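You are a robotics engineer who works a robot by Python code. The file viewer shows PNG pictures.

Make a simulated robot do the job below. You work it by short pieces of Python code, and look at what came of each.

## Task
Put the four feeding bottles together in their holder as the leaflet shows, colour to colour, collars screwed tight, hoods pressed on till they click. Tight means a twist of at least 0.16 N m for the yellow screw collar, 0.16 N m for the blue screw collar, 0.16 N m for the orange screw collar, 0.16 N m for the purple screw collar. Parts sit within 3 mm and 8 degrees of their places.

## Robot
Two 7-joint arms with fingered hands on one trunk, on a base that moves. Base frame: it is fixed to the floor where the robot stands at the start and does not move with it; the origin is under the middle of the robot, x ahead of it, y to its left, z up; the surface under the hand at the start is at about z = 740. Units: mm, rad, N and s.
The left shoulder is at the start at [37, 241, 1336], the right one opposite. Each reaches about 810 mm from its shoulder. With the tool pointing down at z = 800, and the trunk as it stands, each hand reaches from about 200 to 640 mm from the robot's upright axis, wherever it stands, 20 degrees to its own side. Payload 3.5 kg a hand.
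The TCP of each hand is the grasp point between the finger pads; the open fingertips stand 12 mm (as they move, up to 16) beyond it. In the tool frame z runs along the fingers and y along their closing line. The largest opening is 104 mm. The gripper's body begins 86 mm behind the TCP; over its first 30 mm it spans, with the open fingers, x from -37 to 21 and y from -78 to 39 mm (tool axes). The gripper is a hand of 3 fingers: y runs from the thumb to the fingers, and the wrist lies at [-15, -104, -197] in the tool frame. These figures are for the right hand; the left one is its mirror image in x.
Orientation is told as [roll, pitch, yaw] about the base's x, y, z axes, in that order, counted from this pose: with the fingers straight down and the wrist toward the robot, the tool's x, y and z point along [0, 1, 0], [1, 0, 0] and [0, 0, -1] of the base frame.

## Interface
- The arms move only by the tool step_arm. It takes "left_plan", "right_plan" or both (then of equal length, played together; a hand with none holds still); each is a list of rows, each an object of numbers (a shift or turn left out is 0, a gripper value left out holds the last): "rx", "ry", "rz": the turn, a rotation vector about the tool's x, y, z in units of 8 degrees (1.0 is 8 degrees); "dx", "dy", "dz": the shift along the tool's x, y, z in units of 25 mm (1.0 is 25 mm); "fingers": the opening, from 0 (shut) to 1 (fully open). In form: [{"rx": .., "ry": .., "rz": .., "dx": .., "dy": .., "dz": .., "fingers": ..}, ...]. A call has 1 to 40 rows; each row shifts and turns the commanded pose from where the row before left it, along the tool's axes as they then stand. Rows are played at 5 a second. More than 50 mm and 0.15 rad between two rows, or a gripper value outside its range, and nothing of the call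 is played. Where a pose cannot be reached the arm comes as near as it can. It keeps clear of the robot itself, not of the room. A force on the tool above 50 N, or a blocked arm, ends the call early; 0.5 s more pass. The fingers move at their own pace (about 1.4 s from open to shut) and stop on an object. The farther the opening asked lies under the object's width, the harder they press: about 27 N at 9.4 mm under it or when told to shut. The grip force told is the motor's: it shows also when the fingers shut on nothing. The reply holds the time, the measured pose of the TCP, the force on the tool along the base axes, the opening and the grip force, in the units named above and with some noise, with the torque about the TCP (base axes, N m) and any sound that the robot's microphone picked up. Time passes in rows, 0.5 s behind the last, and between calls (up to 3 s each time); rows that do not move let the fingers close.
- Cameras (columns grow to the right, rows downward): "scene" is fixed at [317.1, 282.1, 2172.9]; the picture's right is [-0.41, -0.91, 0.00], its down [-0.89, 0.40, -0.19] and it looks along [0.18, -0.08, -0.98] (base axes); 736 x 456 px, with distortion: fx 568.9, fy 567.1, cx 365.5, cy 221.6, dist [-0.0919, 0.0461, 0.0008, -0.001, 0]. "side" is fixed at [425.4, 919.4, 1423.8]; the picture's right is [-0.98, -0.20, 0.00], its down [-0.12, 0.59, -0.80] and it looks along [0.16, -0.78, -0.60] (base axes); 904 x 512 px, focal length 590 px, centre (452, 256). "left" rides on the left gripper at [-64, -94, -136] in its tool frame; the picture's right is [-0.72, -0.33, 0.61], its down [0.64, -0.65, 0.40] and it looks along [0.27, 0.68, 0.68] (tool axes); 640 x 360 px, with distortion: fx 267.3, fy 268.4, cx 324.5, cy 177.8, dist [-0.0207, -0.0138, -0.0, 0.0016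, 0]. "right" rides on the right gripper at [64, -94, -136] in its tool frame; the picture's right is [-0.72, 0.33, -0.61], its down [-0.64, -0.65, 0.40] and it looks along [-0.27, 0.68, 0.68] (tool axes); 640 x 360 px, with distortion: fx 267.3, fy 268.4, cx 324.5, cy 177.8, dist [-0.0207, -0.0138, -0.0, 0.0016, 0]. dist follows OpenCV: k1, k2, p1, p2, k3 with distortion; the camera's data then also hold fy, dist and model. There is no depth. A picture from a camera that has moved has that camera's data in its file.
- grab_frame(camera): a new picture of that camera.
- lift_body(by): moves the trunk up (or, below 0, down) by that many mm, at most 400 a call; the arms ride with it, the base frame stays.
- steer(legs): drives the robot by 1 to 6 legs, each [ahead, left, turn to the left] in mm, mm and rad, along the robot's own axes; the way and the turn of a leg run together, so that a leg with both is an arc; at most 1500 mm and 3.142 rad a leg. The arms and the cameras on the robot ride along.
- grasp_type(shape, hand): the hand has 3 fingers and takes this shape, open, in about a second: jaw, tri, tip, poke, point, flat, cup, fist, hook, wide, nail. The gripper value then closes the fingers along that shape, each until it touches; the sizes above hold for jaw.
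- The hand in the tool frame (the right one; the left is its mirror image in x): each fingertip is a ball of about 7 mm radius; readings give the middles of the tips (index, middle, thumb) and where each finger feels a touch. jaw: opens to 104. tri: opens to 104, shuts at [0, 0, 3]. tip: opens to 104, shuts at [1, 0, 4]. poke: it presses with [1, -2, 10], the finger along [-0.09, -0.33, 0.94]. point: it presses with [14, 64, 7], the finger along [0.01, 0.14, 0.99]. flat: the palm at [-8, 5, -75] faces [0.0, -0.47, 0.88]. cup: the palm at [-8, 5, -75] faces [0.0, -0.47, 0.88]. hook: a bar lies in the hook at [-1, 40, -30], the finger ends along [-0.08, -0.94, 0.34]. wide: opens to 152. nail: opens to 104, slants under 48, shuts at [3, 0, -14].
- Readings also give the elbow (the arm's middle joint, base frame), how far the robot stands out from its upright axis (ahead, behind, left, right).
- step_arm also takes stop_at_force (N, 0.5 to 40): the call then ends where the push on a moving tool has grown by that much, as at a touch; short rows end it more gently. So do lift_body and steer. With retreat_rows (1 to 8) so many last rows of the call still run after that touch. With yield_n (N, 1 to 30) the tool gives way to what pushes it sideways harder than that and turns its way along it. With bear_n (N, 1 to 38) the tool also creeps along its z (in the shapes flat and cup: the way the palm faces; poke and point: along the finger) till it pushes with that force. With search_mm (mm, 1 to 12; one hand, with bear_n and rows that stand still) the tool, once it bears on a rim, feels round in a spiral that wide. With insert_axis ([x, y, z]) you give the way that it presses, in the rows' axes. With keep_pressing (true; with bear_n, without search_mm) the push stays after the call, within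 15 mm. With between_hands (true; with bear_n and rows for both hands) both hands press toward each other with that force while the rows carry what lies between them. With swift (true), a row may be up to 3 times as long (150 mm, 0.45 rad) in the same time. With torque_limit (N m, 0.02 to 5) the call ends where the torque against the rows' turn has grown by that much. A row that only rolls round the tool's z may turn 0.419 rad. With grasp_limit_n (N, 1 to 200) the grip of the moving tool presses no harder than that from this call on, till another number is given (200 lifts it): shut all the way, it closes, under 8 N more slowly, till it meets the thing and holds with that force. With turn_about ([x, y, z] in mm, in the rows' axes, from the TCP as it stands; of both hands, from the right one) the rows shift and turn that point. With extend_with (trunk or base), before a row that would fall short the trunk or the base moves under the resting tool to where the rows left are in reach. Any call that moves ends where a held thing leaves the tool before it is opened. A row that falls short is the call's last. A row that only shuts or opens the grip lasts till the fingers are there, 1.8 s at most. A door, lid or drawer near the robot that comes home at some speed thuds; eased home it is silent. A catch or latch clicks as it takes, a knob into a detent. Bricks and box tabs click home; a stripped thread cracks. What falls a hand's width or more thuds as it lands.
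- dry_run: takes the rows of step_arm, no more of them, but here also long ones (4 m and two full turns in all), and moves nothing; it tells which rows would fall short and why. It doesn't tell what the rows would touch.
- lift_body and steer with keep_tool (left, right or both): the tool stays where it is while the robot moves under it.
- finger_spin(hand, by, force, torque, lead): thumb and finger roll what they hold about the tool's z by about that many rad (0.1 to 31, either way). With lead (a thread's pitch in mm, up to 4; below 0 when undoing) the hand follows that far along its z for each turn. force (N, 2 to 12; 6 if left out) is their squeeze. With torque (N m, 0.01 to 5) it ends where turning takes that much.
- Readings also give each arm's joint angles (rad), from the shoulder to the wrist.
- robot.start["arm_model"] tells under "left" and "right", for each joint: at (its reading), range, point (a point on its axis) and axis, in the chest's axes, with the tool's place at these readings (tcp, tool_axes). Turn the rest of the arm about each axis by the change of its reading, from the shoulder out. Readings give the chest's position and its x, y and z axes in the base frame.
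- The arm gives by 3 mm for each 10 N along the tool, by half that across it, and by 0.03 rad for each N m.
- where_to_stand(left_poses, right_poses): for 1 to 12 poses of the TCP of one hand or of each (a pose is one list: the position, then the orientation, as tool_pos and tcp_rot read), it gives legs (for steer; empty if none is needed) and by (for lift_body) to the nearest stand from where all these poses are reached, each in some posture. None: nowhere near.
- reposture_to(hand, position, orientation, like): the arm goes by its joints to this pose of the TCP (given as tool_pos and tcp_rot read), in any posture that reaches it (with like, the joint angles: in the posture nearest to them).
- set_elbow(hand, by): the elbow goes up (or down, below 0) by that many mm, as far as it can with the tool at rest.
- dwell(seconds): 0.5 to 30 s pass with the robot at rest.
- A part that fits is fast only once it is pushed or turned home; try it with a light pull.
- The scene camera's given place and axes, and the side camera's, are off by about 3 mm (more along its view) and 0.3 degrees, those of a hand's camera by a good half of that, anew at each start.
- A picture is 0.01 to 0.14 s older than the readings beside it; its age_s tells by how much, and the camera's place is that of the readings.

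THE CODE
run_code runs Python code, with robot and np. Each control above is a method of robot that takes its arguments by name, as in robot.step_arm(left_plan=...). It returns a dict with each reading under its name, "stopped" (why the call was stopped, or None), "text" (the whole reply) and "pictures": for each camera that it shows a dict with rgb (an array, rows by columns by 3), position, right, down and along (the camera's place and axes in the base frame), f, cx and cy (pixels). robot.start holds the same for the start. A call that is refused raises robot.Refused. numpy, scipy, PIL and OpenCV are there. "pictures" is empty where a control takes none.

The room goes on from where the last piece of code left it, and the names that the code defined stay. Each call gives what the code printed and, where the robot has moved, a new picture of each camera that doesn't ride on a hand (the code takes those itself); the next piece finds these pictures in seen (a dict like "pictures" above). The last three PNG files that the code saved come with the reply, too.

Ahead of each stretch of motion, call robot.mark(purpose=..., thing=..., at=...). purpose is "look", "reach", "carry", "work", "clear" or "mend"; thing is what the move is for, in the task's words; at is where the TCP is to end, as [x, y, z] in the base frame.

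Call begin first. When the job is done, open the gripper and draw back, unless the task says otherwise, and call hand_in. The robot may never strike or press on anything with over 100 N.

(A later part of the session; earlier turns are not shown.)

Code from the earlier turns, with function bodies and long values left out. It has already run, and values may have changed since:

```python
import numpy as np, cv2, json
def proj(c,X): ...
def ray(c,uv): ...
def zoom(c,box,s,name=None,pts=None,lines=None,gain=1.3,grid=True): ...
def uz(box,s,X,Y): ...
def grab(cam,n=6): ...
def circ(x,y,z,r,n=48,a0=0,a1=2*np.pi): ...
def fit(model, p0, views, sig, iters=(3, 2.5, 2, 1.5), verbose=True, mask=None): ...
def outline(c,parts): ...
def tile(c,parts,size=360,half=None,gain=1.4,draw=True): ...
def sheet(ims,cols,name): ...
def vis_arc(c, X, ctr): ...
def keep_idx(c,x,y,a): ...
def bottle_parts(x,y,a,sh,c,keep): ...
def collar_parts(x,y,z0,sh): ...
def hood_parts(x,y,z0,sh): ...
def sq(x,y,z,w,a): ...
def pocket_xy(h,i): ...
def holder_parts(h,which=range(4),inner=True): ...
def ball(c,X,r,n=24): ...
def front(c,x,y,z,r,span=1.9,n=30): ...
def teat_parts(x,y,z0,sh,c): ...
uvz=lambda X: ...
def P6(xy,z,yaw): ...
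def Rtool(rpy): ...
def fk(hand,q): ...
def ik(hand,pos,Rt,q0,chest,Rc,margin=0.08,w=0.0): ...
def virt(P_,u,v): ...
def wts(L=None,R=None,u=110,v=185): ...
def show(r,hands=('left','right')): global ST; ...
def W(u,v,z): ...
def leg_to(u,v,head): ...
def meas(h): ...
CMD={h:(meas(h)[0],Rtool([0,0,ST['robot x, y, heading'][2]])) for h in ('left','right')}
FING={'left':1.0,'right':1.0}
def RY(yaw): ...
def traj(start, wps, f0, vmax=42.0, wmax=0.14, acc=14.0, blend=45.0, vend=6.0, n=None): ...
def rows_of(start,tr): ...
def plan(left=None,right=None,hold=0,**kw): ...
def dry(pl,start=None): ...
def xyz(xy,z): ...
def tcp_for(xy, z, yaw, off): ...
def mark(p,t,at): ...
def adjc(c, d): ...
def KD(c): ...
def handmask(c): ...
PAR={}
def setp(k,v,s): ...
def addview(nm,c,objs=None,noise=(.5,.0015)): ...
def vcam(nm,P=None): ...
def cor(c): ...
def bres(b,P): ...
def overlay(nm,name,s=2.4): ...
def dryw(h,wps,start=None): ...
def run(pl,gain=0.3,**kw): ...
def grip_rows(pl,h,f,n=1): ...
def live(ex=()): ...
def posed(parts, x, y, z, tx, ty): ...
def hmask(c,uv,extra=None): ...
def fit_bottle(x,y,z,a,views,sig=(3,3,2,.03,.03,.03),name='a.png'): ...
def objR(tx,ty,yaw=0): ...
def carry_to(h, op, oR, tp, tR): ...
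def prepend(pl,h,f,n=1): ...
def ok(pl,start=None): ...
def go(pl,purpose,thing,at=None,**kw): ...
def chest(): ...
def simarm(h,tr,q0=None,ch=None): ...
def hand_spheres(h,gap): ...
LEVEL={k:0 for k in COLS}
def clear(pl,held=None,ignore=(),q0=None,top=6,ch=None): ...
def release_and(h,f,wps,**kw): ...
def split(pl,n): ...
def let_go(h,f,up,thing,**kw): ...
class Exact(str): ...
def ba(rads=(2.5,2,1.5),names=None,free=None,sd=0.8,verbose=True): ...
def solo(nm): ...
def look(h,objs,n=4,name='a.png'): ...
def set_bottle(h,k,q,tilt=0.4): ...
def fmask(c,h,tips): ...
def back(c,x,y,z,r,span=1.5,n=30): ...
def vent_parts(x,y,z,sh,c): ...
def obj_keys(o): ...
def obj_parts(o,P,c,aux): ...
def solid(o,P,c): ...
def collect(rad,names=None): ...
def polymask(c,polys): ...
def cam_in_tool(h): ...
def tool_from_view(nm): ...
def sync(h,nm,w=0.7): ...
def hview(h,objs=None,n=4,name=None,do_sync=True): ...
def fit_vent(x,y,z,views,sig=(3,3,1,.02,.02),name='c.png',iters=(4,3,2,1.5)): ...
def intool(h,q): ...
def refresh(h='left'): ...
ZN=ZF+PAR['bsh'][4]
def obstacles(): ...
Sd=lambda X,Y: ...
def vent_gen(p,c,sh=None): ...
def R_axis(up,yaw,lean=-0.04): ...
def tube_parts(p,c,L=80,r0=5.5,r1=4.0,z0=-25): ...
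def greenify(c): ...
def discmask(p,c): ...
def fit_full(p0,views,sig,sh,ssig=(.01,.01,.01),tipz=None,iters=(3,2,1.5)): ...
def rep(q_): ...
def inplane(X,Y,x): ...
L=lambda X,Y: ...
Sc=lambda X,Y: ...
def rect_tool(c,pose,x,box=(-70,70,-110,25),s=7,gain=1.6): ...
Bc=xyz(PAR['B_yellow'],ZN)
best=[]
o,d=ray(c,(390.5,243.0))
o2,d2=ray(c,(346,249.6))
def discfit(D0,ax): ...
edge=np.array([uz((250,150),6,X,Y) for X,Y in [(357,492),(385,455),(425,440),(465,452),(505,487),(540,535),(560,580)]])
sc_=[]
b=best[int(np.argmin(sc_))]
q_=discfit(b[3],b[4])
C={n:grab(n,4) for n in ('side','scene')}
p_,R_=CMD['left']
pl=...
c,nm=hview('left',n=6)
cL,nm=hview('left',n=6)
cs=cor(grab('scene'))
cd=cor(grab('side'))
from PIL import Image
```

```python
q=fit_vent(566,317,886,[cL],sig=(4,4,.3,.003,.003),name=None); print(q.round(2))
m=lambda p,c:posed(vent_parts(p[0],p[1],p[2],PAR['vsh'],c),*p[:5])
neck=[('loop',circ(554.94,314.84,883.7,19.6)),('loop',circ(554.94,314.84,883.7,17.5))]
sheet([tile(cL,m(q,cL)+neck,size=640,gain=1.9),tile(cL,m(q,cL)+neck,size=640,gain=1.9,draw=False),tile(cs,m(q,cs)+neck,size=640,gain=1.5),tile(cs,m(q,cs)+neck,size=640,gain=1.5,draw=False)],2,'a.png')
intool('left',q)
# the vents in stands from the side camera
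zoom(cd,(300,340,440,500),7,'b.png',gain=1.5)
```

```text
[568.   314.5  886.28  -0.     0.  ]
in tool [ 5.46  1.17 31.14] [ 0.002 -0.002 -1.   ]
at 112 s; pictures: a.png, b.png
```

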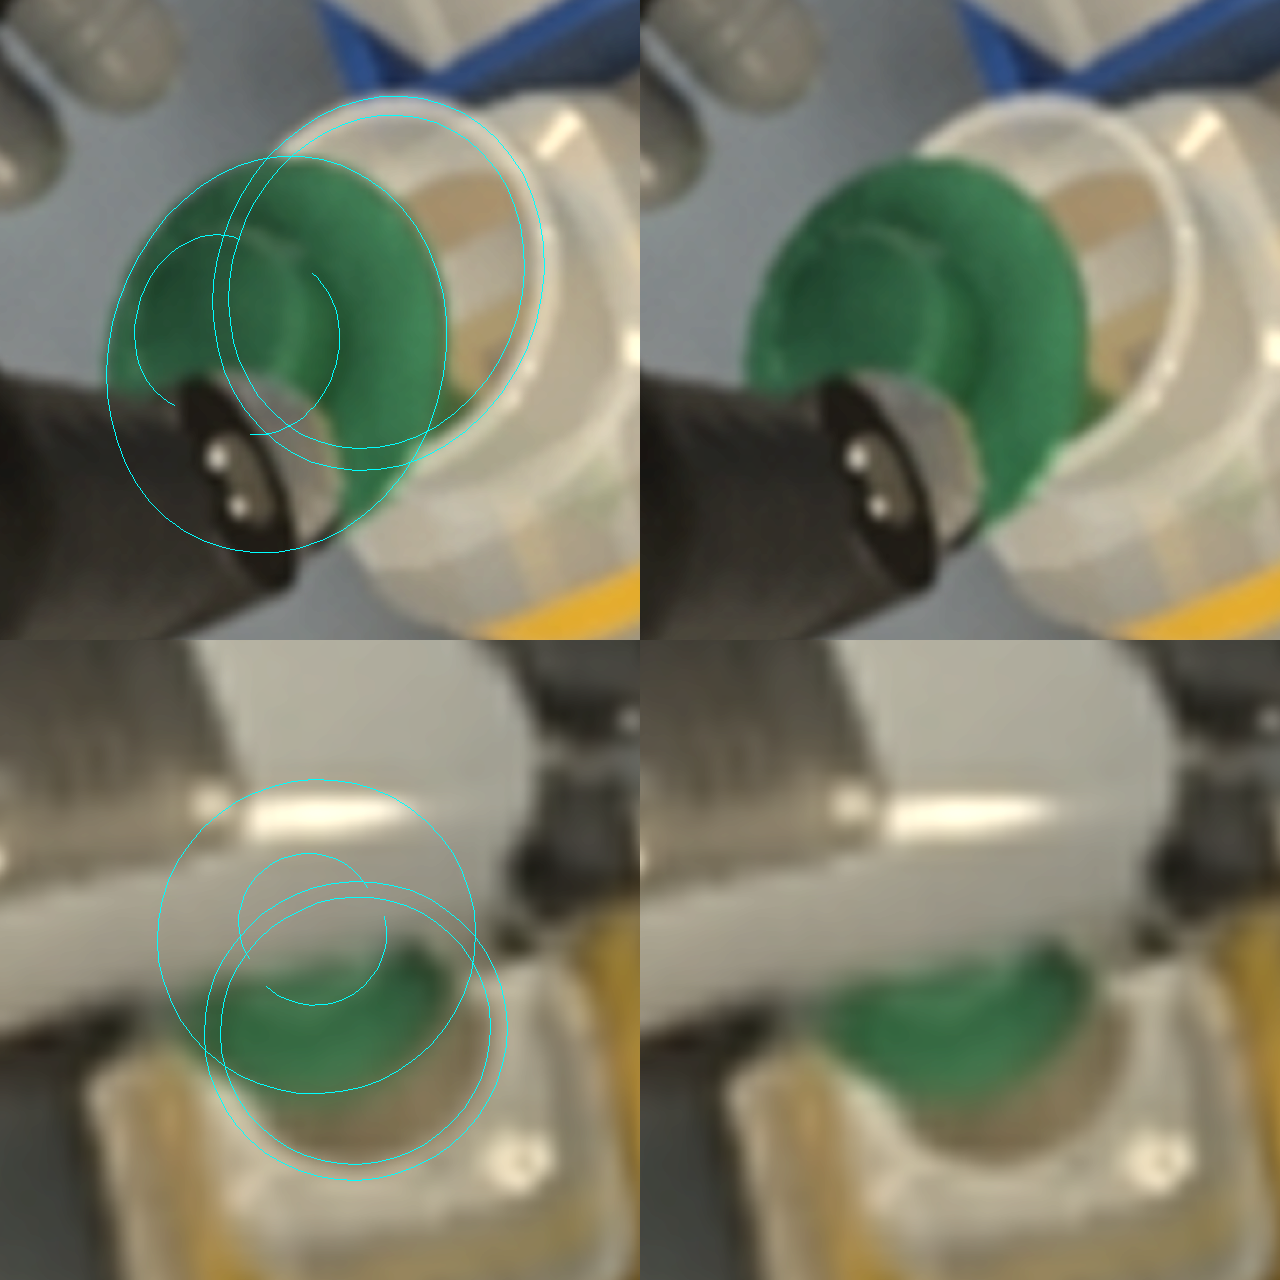

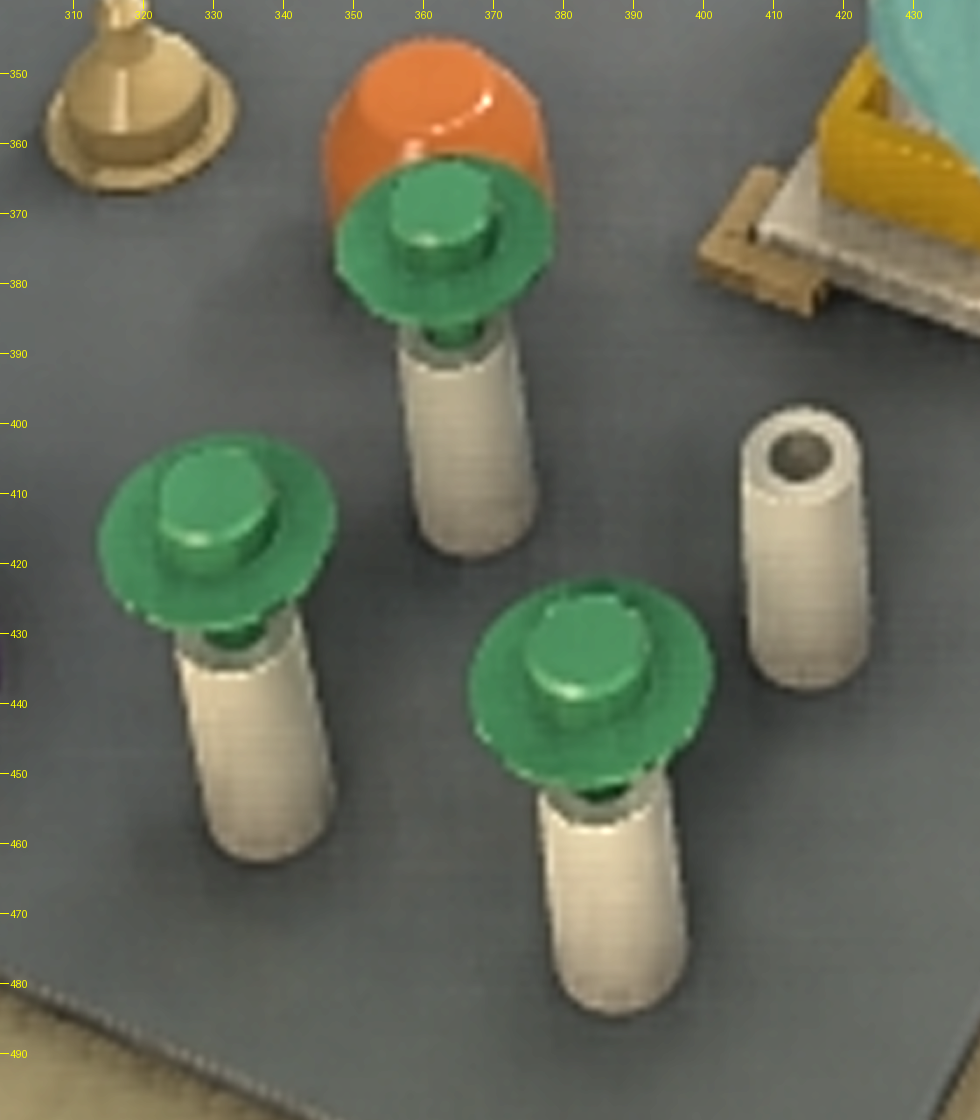

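```python
vq=q.copy()
yaw=-1.626; Rk=R_axis([0,0,1],yaw,-0.04)
tp=np.array([vq[0],vq[1],886.2])-Rk@np.array([2.4,0.5,10.5])
print(tp, CMD['left'][0])
FING['left']=0.215
pl=plan(left=[(tp+[0,0,9],Rk,0.215),(tp,Rk,0.215)],acc=5,vend=2,blend=6)
print(len(pl['left']),[t[0].round(1) for t in pl['left']])
r=go(pl,'mend','green vent on the yellow bottle',stop_at_force=1.5)
cL,nm=hview('left',n=6)
q=fit_vent(vq[0],vq[1],886.2,[cL],sig=(2,2,.3,.003,.003),name=None); print(q.round(2)); intool('left',q)
sheet([tile(cL,m(q,cL)+neck,size=640,gain=2.1),tile(cL,m(q,cL)+neck,size=640,gain=2.1,draw=False)],2,'a.png')
```

```text
[565.65047549 315.55117189 896.67160645] [562.48647799 316.00976266 917.39302045]
4 [array([564.1, 315.8, 911.3]), array([565.5, 315.6, 903.8]), array([565.7, 315.6, 898.9]), array([565.7, 315.6, 896.7])]
t=113.1 stopped=stopped in row 4 (left hand): the force on the tool changed by as much as was asked; the commanded pose now lies on the row's line, as far along as the tool got
 left: pos [566.9, 314.9, 902.7] rot [-0.007, -0.041, -1.621] F [-0.4, 0.2, 0.1] T [0.01, 0.02, 0.01] gap 22.4 grip 0.1 tips [[-5.8, 18.2, 3.7], [10.6, 18.3, 4.2], [0.4, -20.0, 2.2]] q [1.395, 1.494, -1.234, 2.271, 1.976, -1.021, -0.764] elbow [412.3, 645.4, 1103.1]
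  > left joints allow a turn about the tool's z of: [3.142, -0.524]
  > stopped in row 4 (left hand): the force on the tool changed by as much as was asked; the commanded pose now lies on the row's line, as far along as the tool got
  left meas-cmd [ 1.2 -0.7  6. ] [-0.0006  0.007   0.0047]
  CMD reset
left35 500 mad 0.24 [0.58 0.17 0.01] [ 0.6 -0.9  0.3]
view-cmd [-0.78  0.59 -1.29] [ 0.0003 -0.0008 -0.0015]
[568.18 312.37 886.48  -0.     0.  ]
in tool [ 2.07  2.22 15.41] [-0.008  0.039 -0.999]
at 113 s; pictures: scene, side, a.png
```

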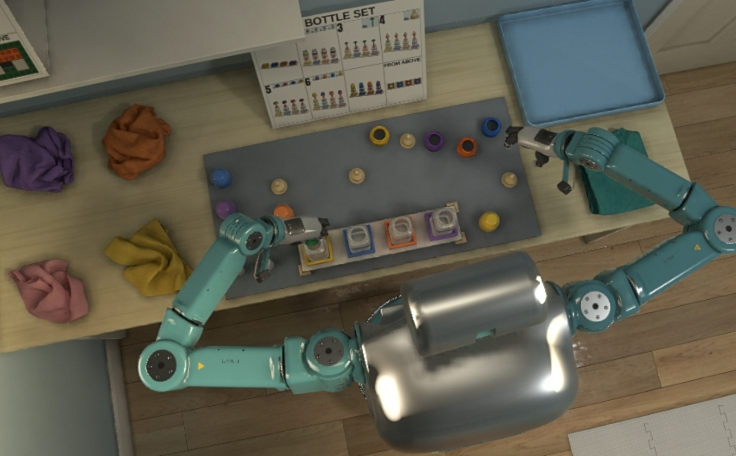

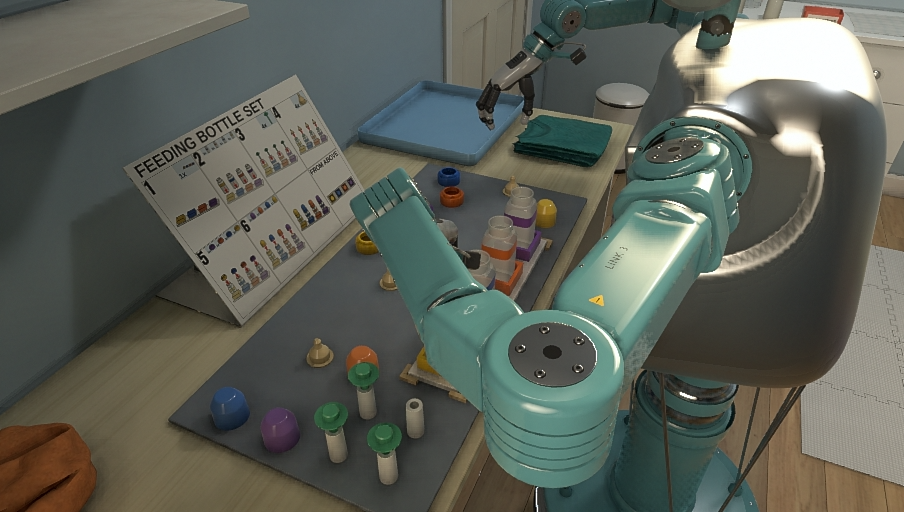

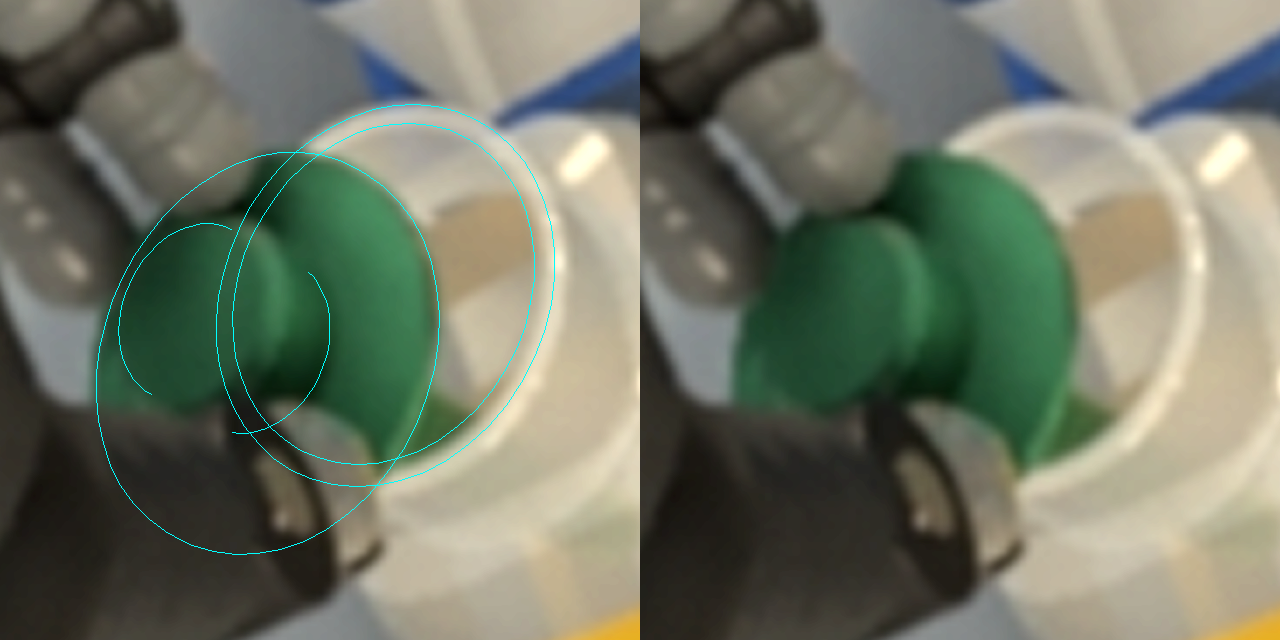

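```python
vq=np.array([568.1,313.0,886.2])
tp=vq-Rk@np.array([2.4,0.5,11.0])
pl=plan(left=[(tp,Rk,0.215)],acc=3,vend=2,hold=2)
r=go(pl,'mend','green vent on the yellow bottle')
cL,nm=hview('left',n=6)
q=fit_vent(vq[0],vq[1],886.2,[cL],sig=(2,2,.3,.003,.003),name=None); print(q.round(2)); intool('left',q)
sheet([tile(cL,m(q,cL)+neck,size=640,gain=2.1),tile(cL,m(q,cL)+neck,size=640,gain=2.1,draw=False)],2,'a.png')
```

```text
t=114.4 stopped=None
 left: pos [565.3, 312.7, 901.4] rot [0.001, -0.041, -1.628] F [-0.8, 0.4, 9.6] T [-0.05, 0.03, 0.03] gap 22.9 grip 0.1 tips [[-6.9, 17.4, 4.5], [11.2, 18.5, 3.2], [0.4, -19.1, 3.6]] q [1.389, 1.494, -1.234, 2.276, 1.969, -1.011, -0.768] elbow [411.7, 642.5, 1101.0]
  > left_mean force: [0.06, 0.91, 9.19]
  > left_touch: [[-7.7, 19.2, 11.6], [14.8, 15.0, 10.6], [0.9, -18.1, 9.5]]
  > right_mean force: [0.3, -0.07, -0.11]
  > left joints allow a turn about the tool's z of: [3.142, -0.524]
  left meas-cmd [-0.5 -1.4  4.2] [-0.0011 -0.0009 -0.002 ]
left36 431 mad 0.22 [0.51 0.73 0.13] [-2.1 -0.4  0.6]
view-cmd [-0.44  0.02  2.27] [-0.0017 -0.002  -0.0013]
[567.68 310.96 886.22  -0.     0.  ]
in tool [ 2.49  2.   13.9 ] [ 0.001  0.041 -0.999]
at 114 s; pictures: scene, side, a.png
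```

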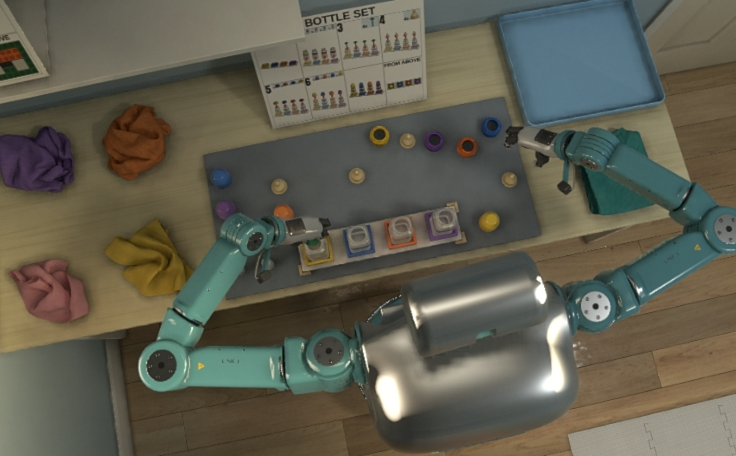

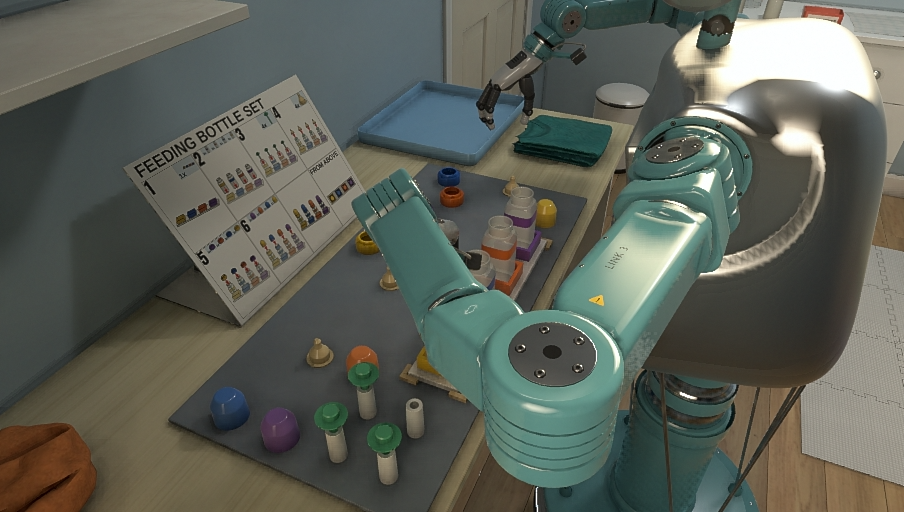

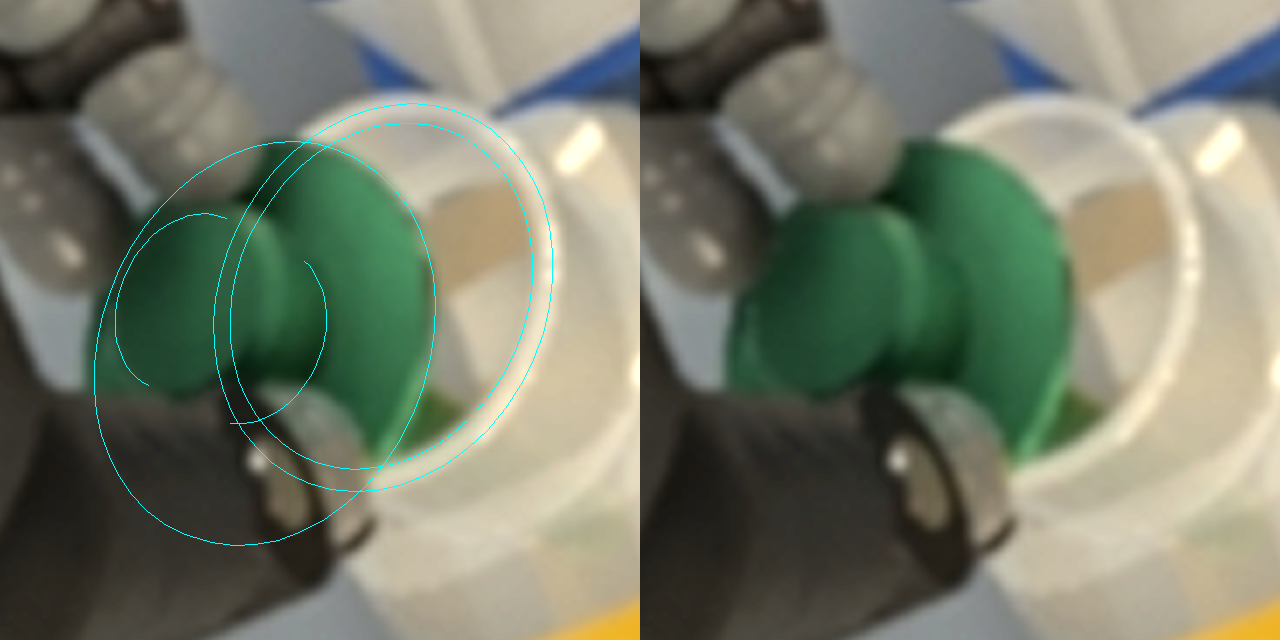

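```python
p_,R_=CMD['left']
pl={'left':[(p_+[0,0,3.6],R_,0.215)]+[(p_+[0,0,3.6],R_,0.0)]*6}
r=go(pl,'mend','green vent on the yellow bottle',grasp_limit_n=3)
cL,nm=hview('left',n=6)
q=fit_vent(566,314,890,[cL],sig=(2,2,1,.003,.003),name=None); print(q.round(2)); intool('left',q)
sheet([tile(cL,m(q,cL)+neck,size=640,gain=2.1),tile(cL,m(q,cL)+neck,size=640,gain=2.1,draw=False)],2,'a.png')
```

```text
t=116.0 stopped=None
 left: pos [564.1, 315.1, 901.6] rot [-0.003, -0.04, -1.627] F [0.2, -0.8, 2.3] T [0.03, -0.01, 0.01] gap 15.9 grip 3.0 tips [[-5.6, 13.9, 3.7], [10.9, 14.5, 3.8], [0.9, -17.9, 2.9]] q [1.391, 1.496, -1.23, 2.276, 1.972, -1.016, -0.768] elbow [409.6, 646.2, 1100.7]
  > left_mean force: [0.16, -0.14, 2.75]
  > left_touch: [[-5.6, 10.7, 7.5], [6.5, 9.1, 2.3], [5.4, -18.7, 11.2]]
  > right_mean force: [-0.08, -0.25, 0.12]
  > left joints allow a turn about the tool's z of: [3.142, -0.524]
  left meas-cmd [-1.2  1.4 -2. ] [0.0017 0.0047 0.0004]
left37 475 mad 0.24 [-0.41  0.58 -0.75] [ 0.2 -1.7  1.6]
view-cmd [-0.07  0.83 -2.14] [-0.0001  0.0006 -0.0005]
[566.57 314.85 889.49  -0.    -0.  ]
in tool [ 1.66 -0.75 12.  ] [-0.001  0.042 -0.999]
at 116 s; pictures: scene, side, a.png
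```

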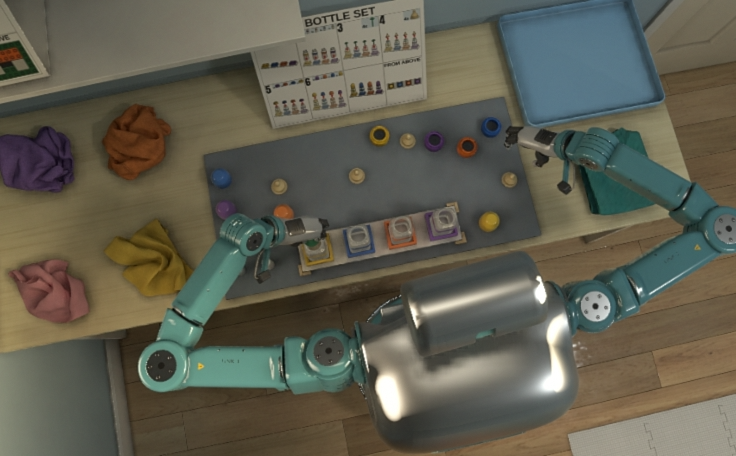

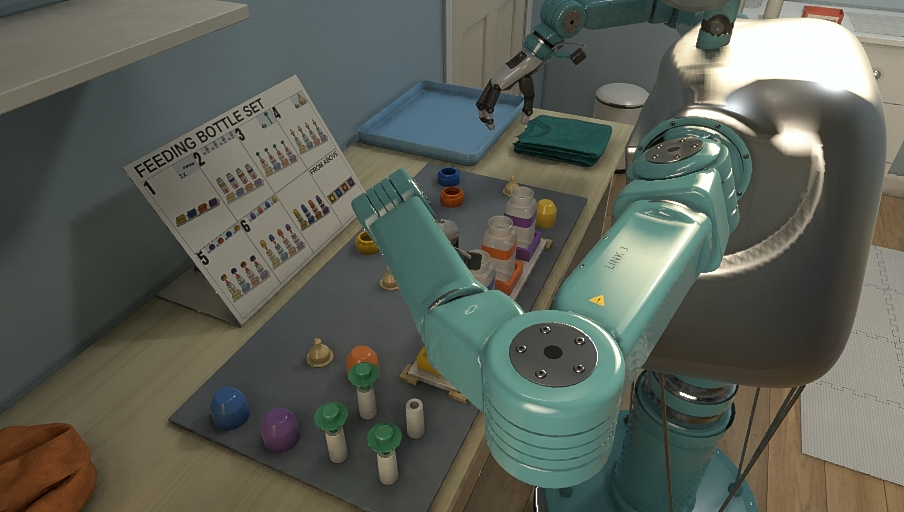

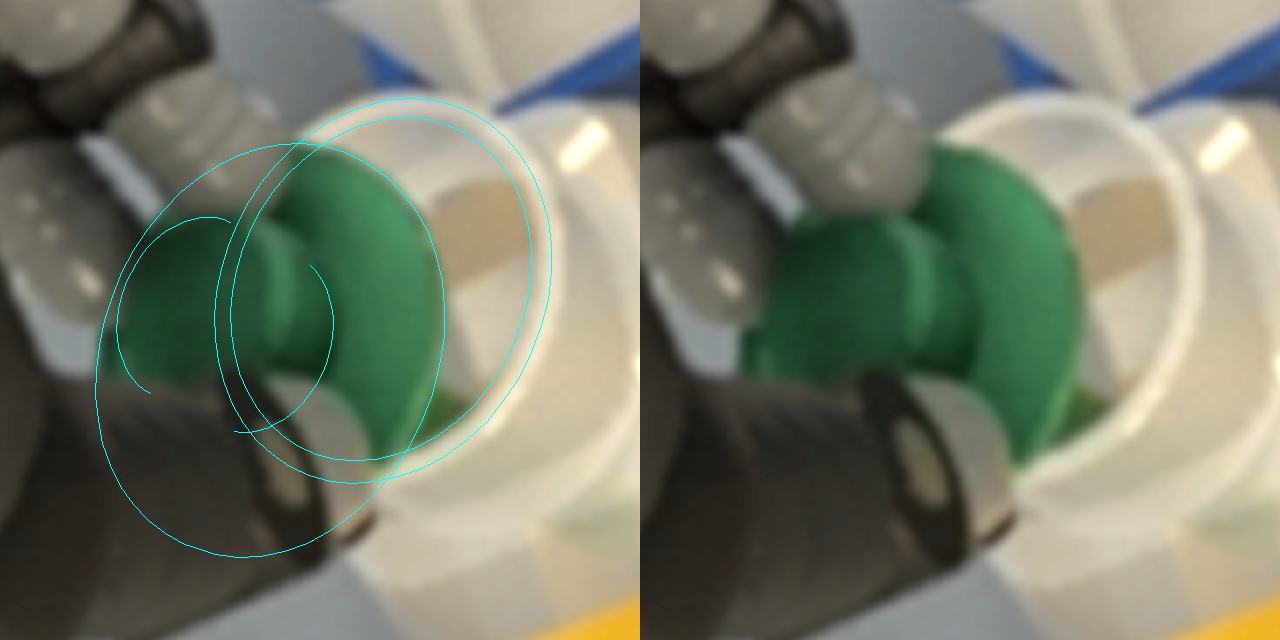

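```python
p_,R_=CMD['left']; print(p_)
AX={'yellow':np.array([554.98,314.82]),'blue':np.array([531.57,211.97]),'orange':np.array([509.68,109.66]),'purple':np.array([485.05,7.63])}
t=xyz(AX['yellow'],0)-Rk@np.array([2.4,-0.7,11.5]); t[2]=p_[2]+3.2
pl={'left':[(p_+[0,0,1.5],R_,0.0),(p_+[0,0,3.2],R_,0.0)]}
pl['left']+=traj((p_+[0,0,3.2],R_),[(t,Rk,0.0)],0.0,acc=4,vend=2)
pl['left']+=[pl['left'][-1]]
r=go(pl,'mend','green vent on the yellow bottle')
cL,nm=hview('left',n=6)
q=fit_vent(555,315,891,[cL],sig=(2,2,2,.01,.01),name=None); print(q.round(3)); intool('left',q)
sheet([tile(cL,m(q,cL)+neck,size=640,gain=2.1),tile(cL,m(q,cL)+neck,size=640,gain=2.1,draw=False)],2,'a.png')
```

```text
[564.90212528 314.68683263 901.51678548]
t=117.3 stopped=None
 left: pos [552.2, 314.1, 905.2] rot [-0.003, -0.04, -1.629] F [0.0, -0.5, -0.5] T [-0.01, 0.0, -0.03] gap 15.9 grip 2.9 tips [[-5.6, 13.9, 3.7], [10.9, 14.5, 3.8], [0.9, -17.9, 2.9]] q [1.388, 1.525, -1.225, 2.327, 1.97, -1.004, -0.747] elbow [404.5, 645.4, 1102.3]
  > left_touch: [[-4.7, 10.3, 6.3], [7.2, 8.8, 4.0], [6.2, -20.1, 11.4]]
  > left joints allow a turn about the tool's z of: [3.142, -0.349]
  left meas-cmd [-0.4 -0.6  0.5] [ 0.0002  0.003  -0.0031]
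left38 450 mad 0.24 [ 0.74 -0.18  0.43] [ 0.4 -0.8  0.7]
view-cmd [ 0.39 -0.48 -0.75] [-0.001   0.0008 -0.001 ]
[553.073 317.059 893.952  -0.002   0.01 ]
in tool [ 0.19 -3.3  10.26] [-0.004  0.031 -1.   ]
at 117 s; pictures: scene, side, a.png
```

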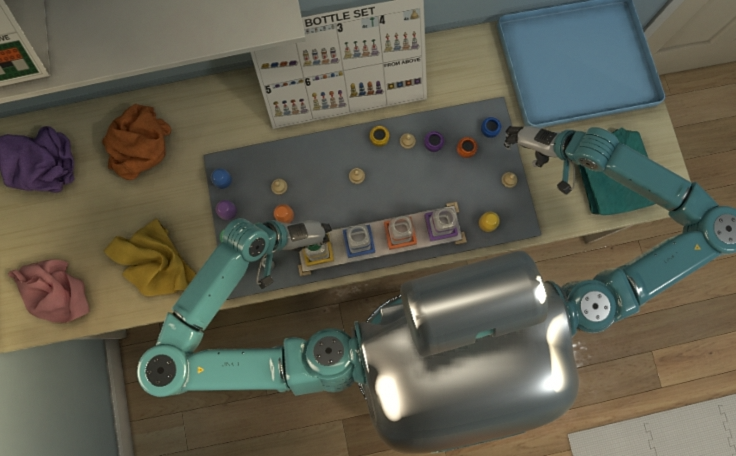

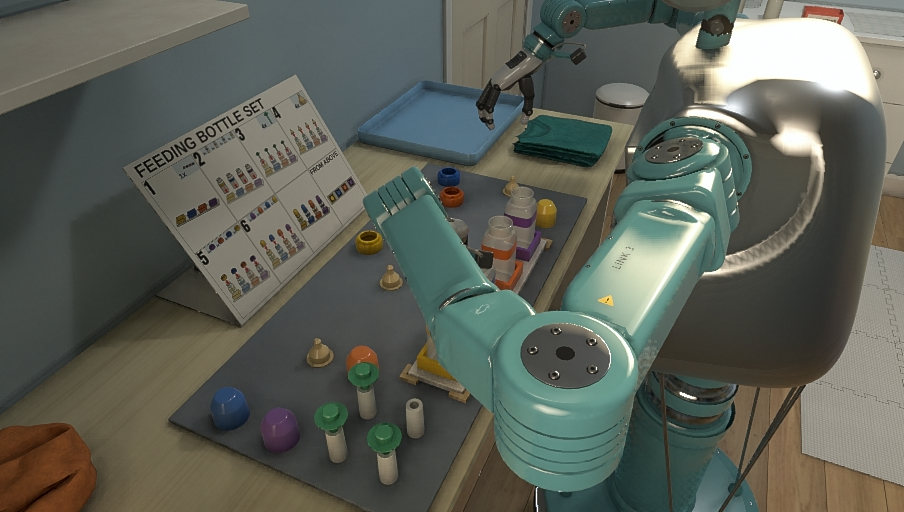

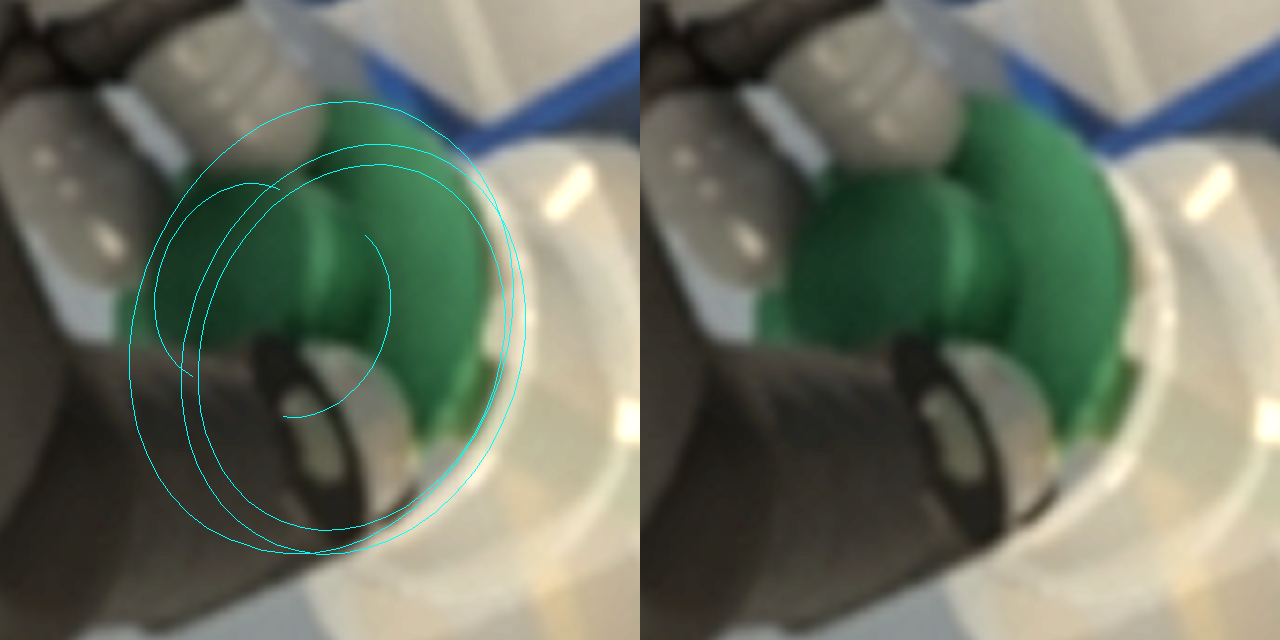

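```python
def chroma(c,kind='green'):
    im=c['rgb'].astype(float); R_,G_,B_=im[...,0],im[...,1],im[...,2]
    if kind=='green': g=(G_-R_)/(G_+R_+10)*400+60
    d=dict(c); d.pop('_f',None); d['rgb']=np.clip(np.repeat(g[...,None],3,2),0,255).astype(np.uint8); return d
def disc_parts(p): return posed([('hull',np.vstack([circ(p[0],p[1],p[2],20.5),circ(p[0],p[1],p[2]-2,20.5)]))],*p[:5])
def knob_parts(p,c,hk=9.5,rk=10.3): return posed([('loop',circ(p[0],p[1],p[2]+hk,rk)),('line',front(c,p[0],p[1],p[2],rk,1.3))],*p[:5])
def fit_disc(p0,views,sig,iters=(3,2,1.5),name='a.png',extra=()):
    g=[chroma(c) for c in views]
    q=fit(lambda p,c:disc_parts(p),p0,g,sig,iters=iters,mask=hmask,verbose=False)
    if name: sheet([t for c in views for t in (tile(c,disc_parts(q)+knob_parts(q,c)+list(extra),size=560,gain=2.0),tile(c,disc_parts(q)+knob_parts(q,c)+list(extra),size=560,gain=2.0,draw=False))],2,name)
    return q
p_,R_=CMD['left']; e=p_+R_@np.array([2.4,-0.7,11.3]); print(e)
q=fit_disc([*e,0,0],[cL],(1.5,1.5,.5,.02,.02),extra=neck); print(q.round(3)); intool('left',q)
```

```text
[555.12371167 314.29825854 893.01232758]
[555.179 314.025 892.933   0.01   -0.01 ]
in tool [ 2.47 -0.43 11.39] [ 0.01   0.05  -0.999]
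at 117 s; pictures: a.png
```

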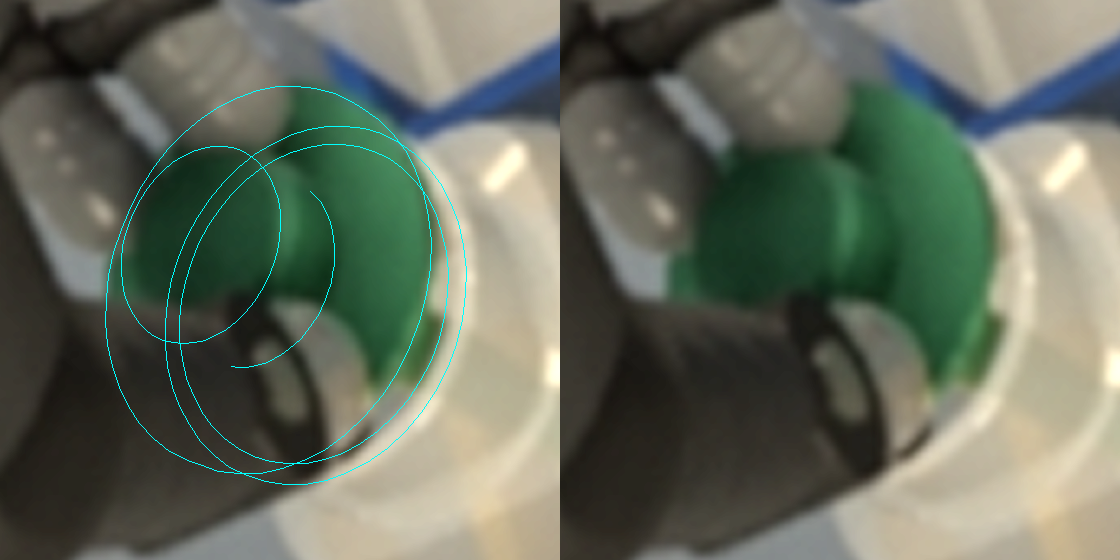

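```python
p_,R_=CMD['left']; d=AX['yellow']-q[:2]
pl={'left':[(p_+[d[0],d[1],-z],R_,0.0) for z in (1.5,3,4.5,6,7.5,9)]}
r=go(pl,'mend','green vent on the yellow bottle',stop_at_force=2.0)
cL,nm=hview('left',n=6)
p_,R_=CMD['left']; e=p_+R_@np.array([2.4,-0.5,11.3]); print(e)
q=fit_disc([*e,0,0],[cL],(1.5,1.5,.5,.02,.02),extra=neck); print(q.round(3)); intool('left',q)
```

```text
t=119.1 stopped=stopped in row 6 (left hand): the force on the tool changed by as much as was asked; the commanded pose now lies on the row's line, as far along as the tool got
 left: pos [552.1, 314.9, 897.1] rot [-0.003, -0.04, -1.629] F [-0.1, 0.1, 0.1] T [0.03, -0.01, 0.02] gap 15.5 grip 2.8 tips [[-6.5, 13.1, 3.9], [10.9, 14.5, 3.8], [-1.4, -16.8, 3.0]] q [1.372, 1.529, -1.236, 2.323, 1.962, -0.988, -0.761] elbow [403.0, 643.6, 1104.6]
  > left_touch: [[-3.9, 9.2, 4.5], [6.8, 9.0, 3.9], [-0.1, -12.0, 4.8]]
  > left joints allow a turn about the tool's z of: [3.142, -0.349]
  > stopped in row 6 (left hand): the force on the tool changed by as much as was asked; the commanded pose now lies on the row's line, as far along as the tool got
  left meas-cmd [-0.4 -0.1  1.8] [ 0.0008  0.0016 -0.0015]
  CMD reset
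left39 462 mad 0.2 [-0.05  0.12  0.03] [ 1.4 -1.7  0.5]
view-cmd [0.37 0.57 0.32] [-0.0015 -0.0021  0.0008]
[554.73977535 315.19572407 886.01146505]
[554.973 315.086 885.989  -0.007  -0.008]
in tool [ 2.64 -0.4  11.33] [-0.008  0.049 -0.999]
at 119 s; pictures: scene, side, a.png
```

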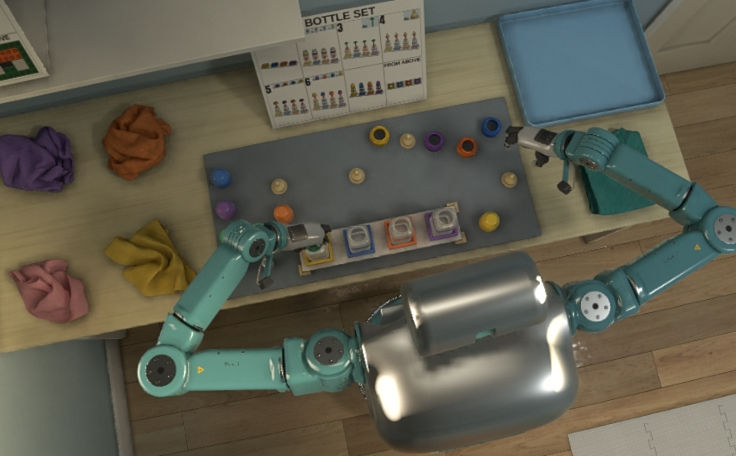

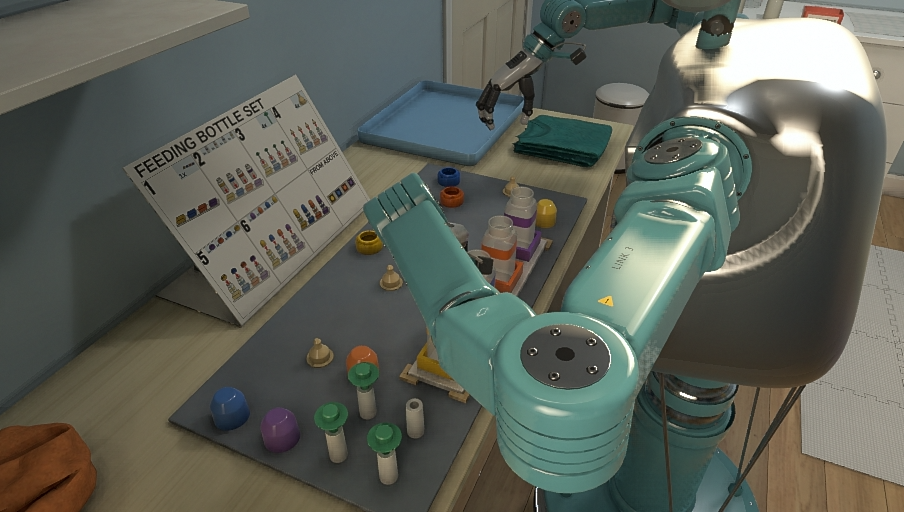

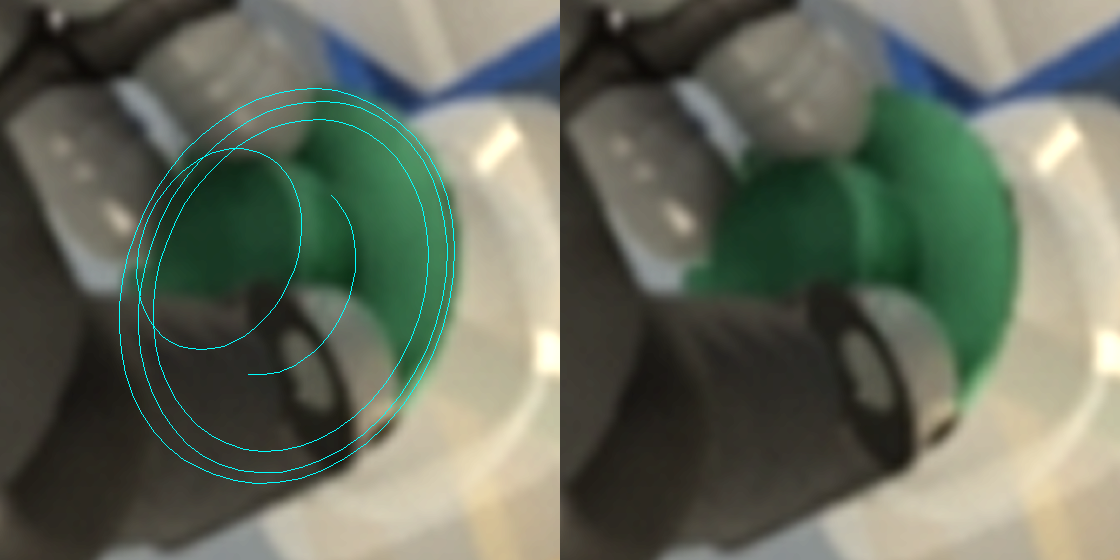

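```python
LEVEL['yellow']=2
KOFF=np.array([2.4,-0.4,11.3])
def vent_hover(v,yaw,via,dz=16):
    Rk=R_axis([0,0,1],yaw,-0.04); tp=xyz(PAR[v],831.0)-Rk@KOFF
    p_,R_=CMD['left']
    pl=release_and('left',0.215,[(p_+[0,0,32],None,None)]+[(np.array(w),None if i==0 else Rk,None) for i,w in enumerate(via)]+[(xyz(tp[:2],900),Rk,None),(tp+[0,0,dz],Rk,None)],acc=14,vend=5,blend=30)
    return pl,Rk,tp
pl,Rk,tp=vent_hover('v_0',-1.57,[])
print(len(pl['left']),[t[0].round(0) for t in pl['left']]); clear(pl); print(ok(pl))
```

```text
9 [array([552., 315., 897.]), array([553., 316., 909.]), array([563., 328., 924.]), array([587., 356., 918.]), array([612., 386., 910.]), array([634., 412., 901.]), array([643., 423., 881.]), array([644., 424., 865.]), array([644., 424., 858.])]
left rows 9 ikerr 0.3 end q [ 1.32  1.52 -1.28  1.81  2.17 -1.12 -1.27] elbow [ 406.  645. 1099.] min elbow z 1099
    [('tip', 'A_yellow', -9, 0), ('thumb', 'A_yellow', 3, 0), ('fing', 'A_yellow', 4, 0), ('tip', 'v_0', 6, 8), ('thumb', 'v_0', 21, 8), ('fing', 'v_0', 22, 8)]
True
at 119 s; pictures: scene, side
```

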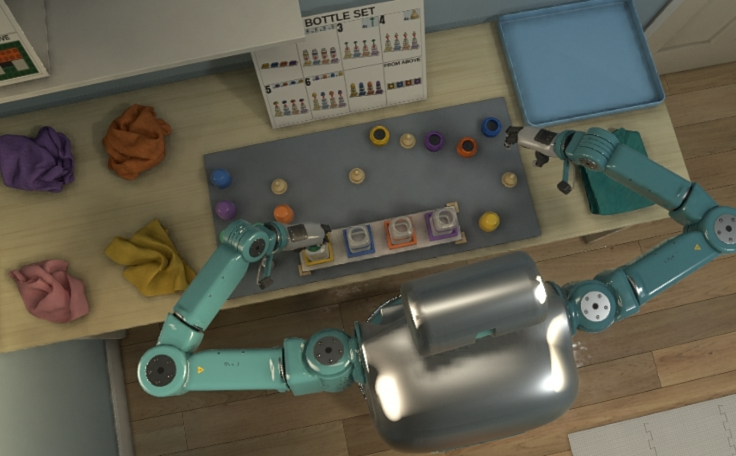

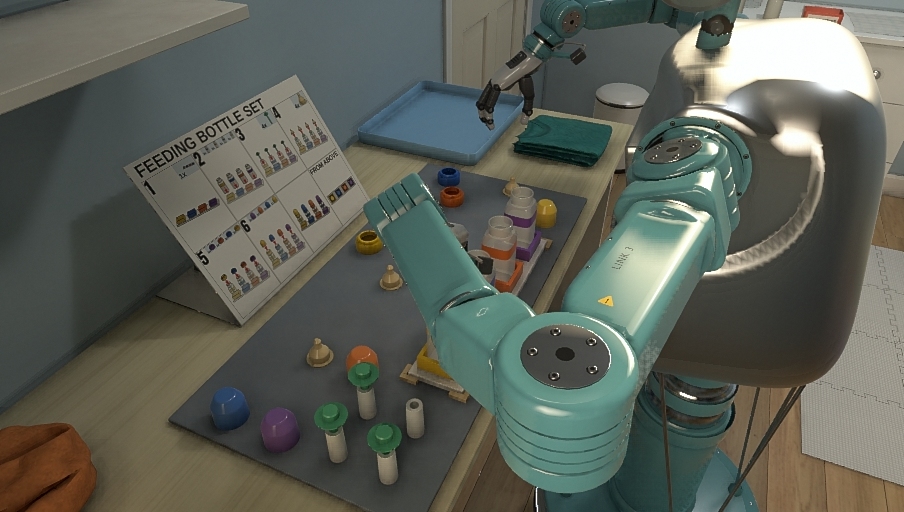

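```python
def vent_hover(v,yaw,via,dz=16,up=36):
    Rk=R_axis([0,0,1],yaw,-0.04); tp=xyz(PAR[v],831.0)-Rk@KOFF
    p_,R_=CMD['left']
    pl=release_and('left',0.215,[(p_+[0,0,up],None,None)]+[(np.array(w),None,None) for i,w in enumerate(via)]+[(xyz(tp[:2],905),Rk,None),(tp+[0,0,dz],Rk,None)],acc=12,vend=5,blend=[20]+[40]*len(via)+[30])
    return pl,Rk,tp
pl,Rk,tp=vent_hover('v_0',-1.57,[])
print([t[0].round(0) for t in pl['left']])
r=go(pl,'reach','green vent for the blue bottle',at=tp)
cL,nm=hview('left',n=6,objs=live(ex=('B_yellow','v_0')))
cd=cor(grab('side')); cd['name']='side'
q=fit_disc([*PAR['v_0'],831,0,0],[cL],(2,2,.5,.03,.03)); print(q.round(3)); intool('left',q)
zoom(cL,(0,0,640,360),2,'b.png',grid=False,gain=1.5)
```

```text
[array([552., 315., 897.]), array([552., 315., 908.]), array([555., 319., 927.]), array([575., 343., 926.]), array([600., 372., 918.]), array([624., 400., 911.]), array([640., 419., 898.]), array([644., 424., 878.]), array([644., 424., 864.]), array([644., 424., 858.])]
t=122.1 stopped=None
 left: pos [644.8, 423.8, 859.4] rot [0.001, -0.04, -1.572] F [-0.2, 0.3, 0.8] T [0.0, 0.01, -0.03] gap 22.9 grip 0.1 tips [[-5.7, 19.0, 3.9], [10.5, 18.4, 4.3], [-0.7, -18.4, 3.6]] q [1.267, 1.513, -1.229, 1.805, 2.159, -1.126, -1.265] elbow [404.2, 646.7, 1097.4]
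  > left joints allow a turn about the tool's z of: [2.443, -3.316]
  left meas-cmd [ 0.7 -0.3  1.1] [-0.    -0.001 -0.002]
left40 513 mad 0.2 [ 0.57 -0.13 -1.41] [-0.9 -0.6  0.2]
view-cmd [0.3  0.75 0.24] [ 0.0003 -0.0013  0.0002]
[645.442 424.781 830.567   0.001  -0.068]
in tool [ 0.91 -1.35 28.2 ] [ 0.002  0.107 -0.994]
at 122 s; pictures: scene, side, a.png, b.png
```

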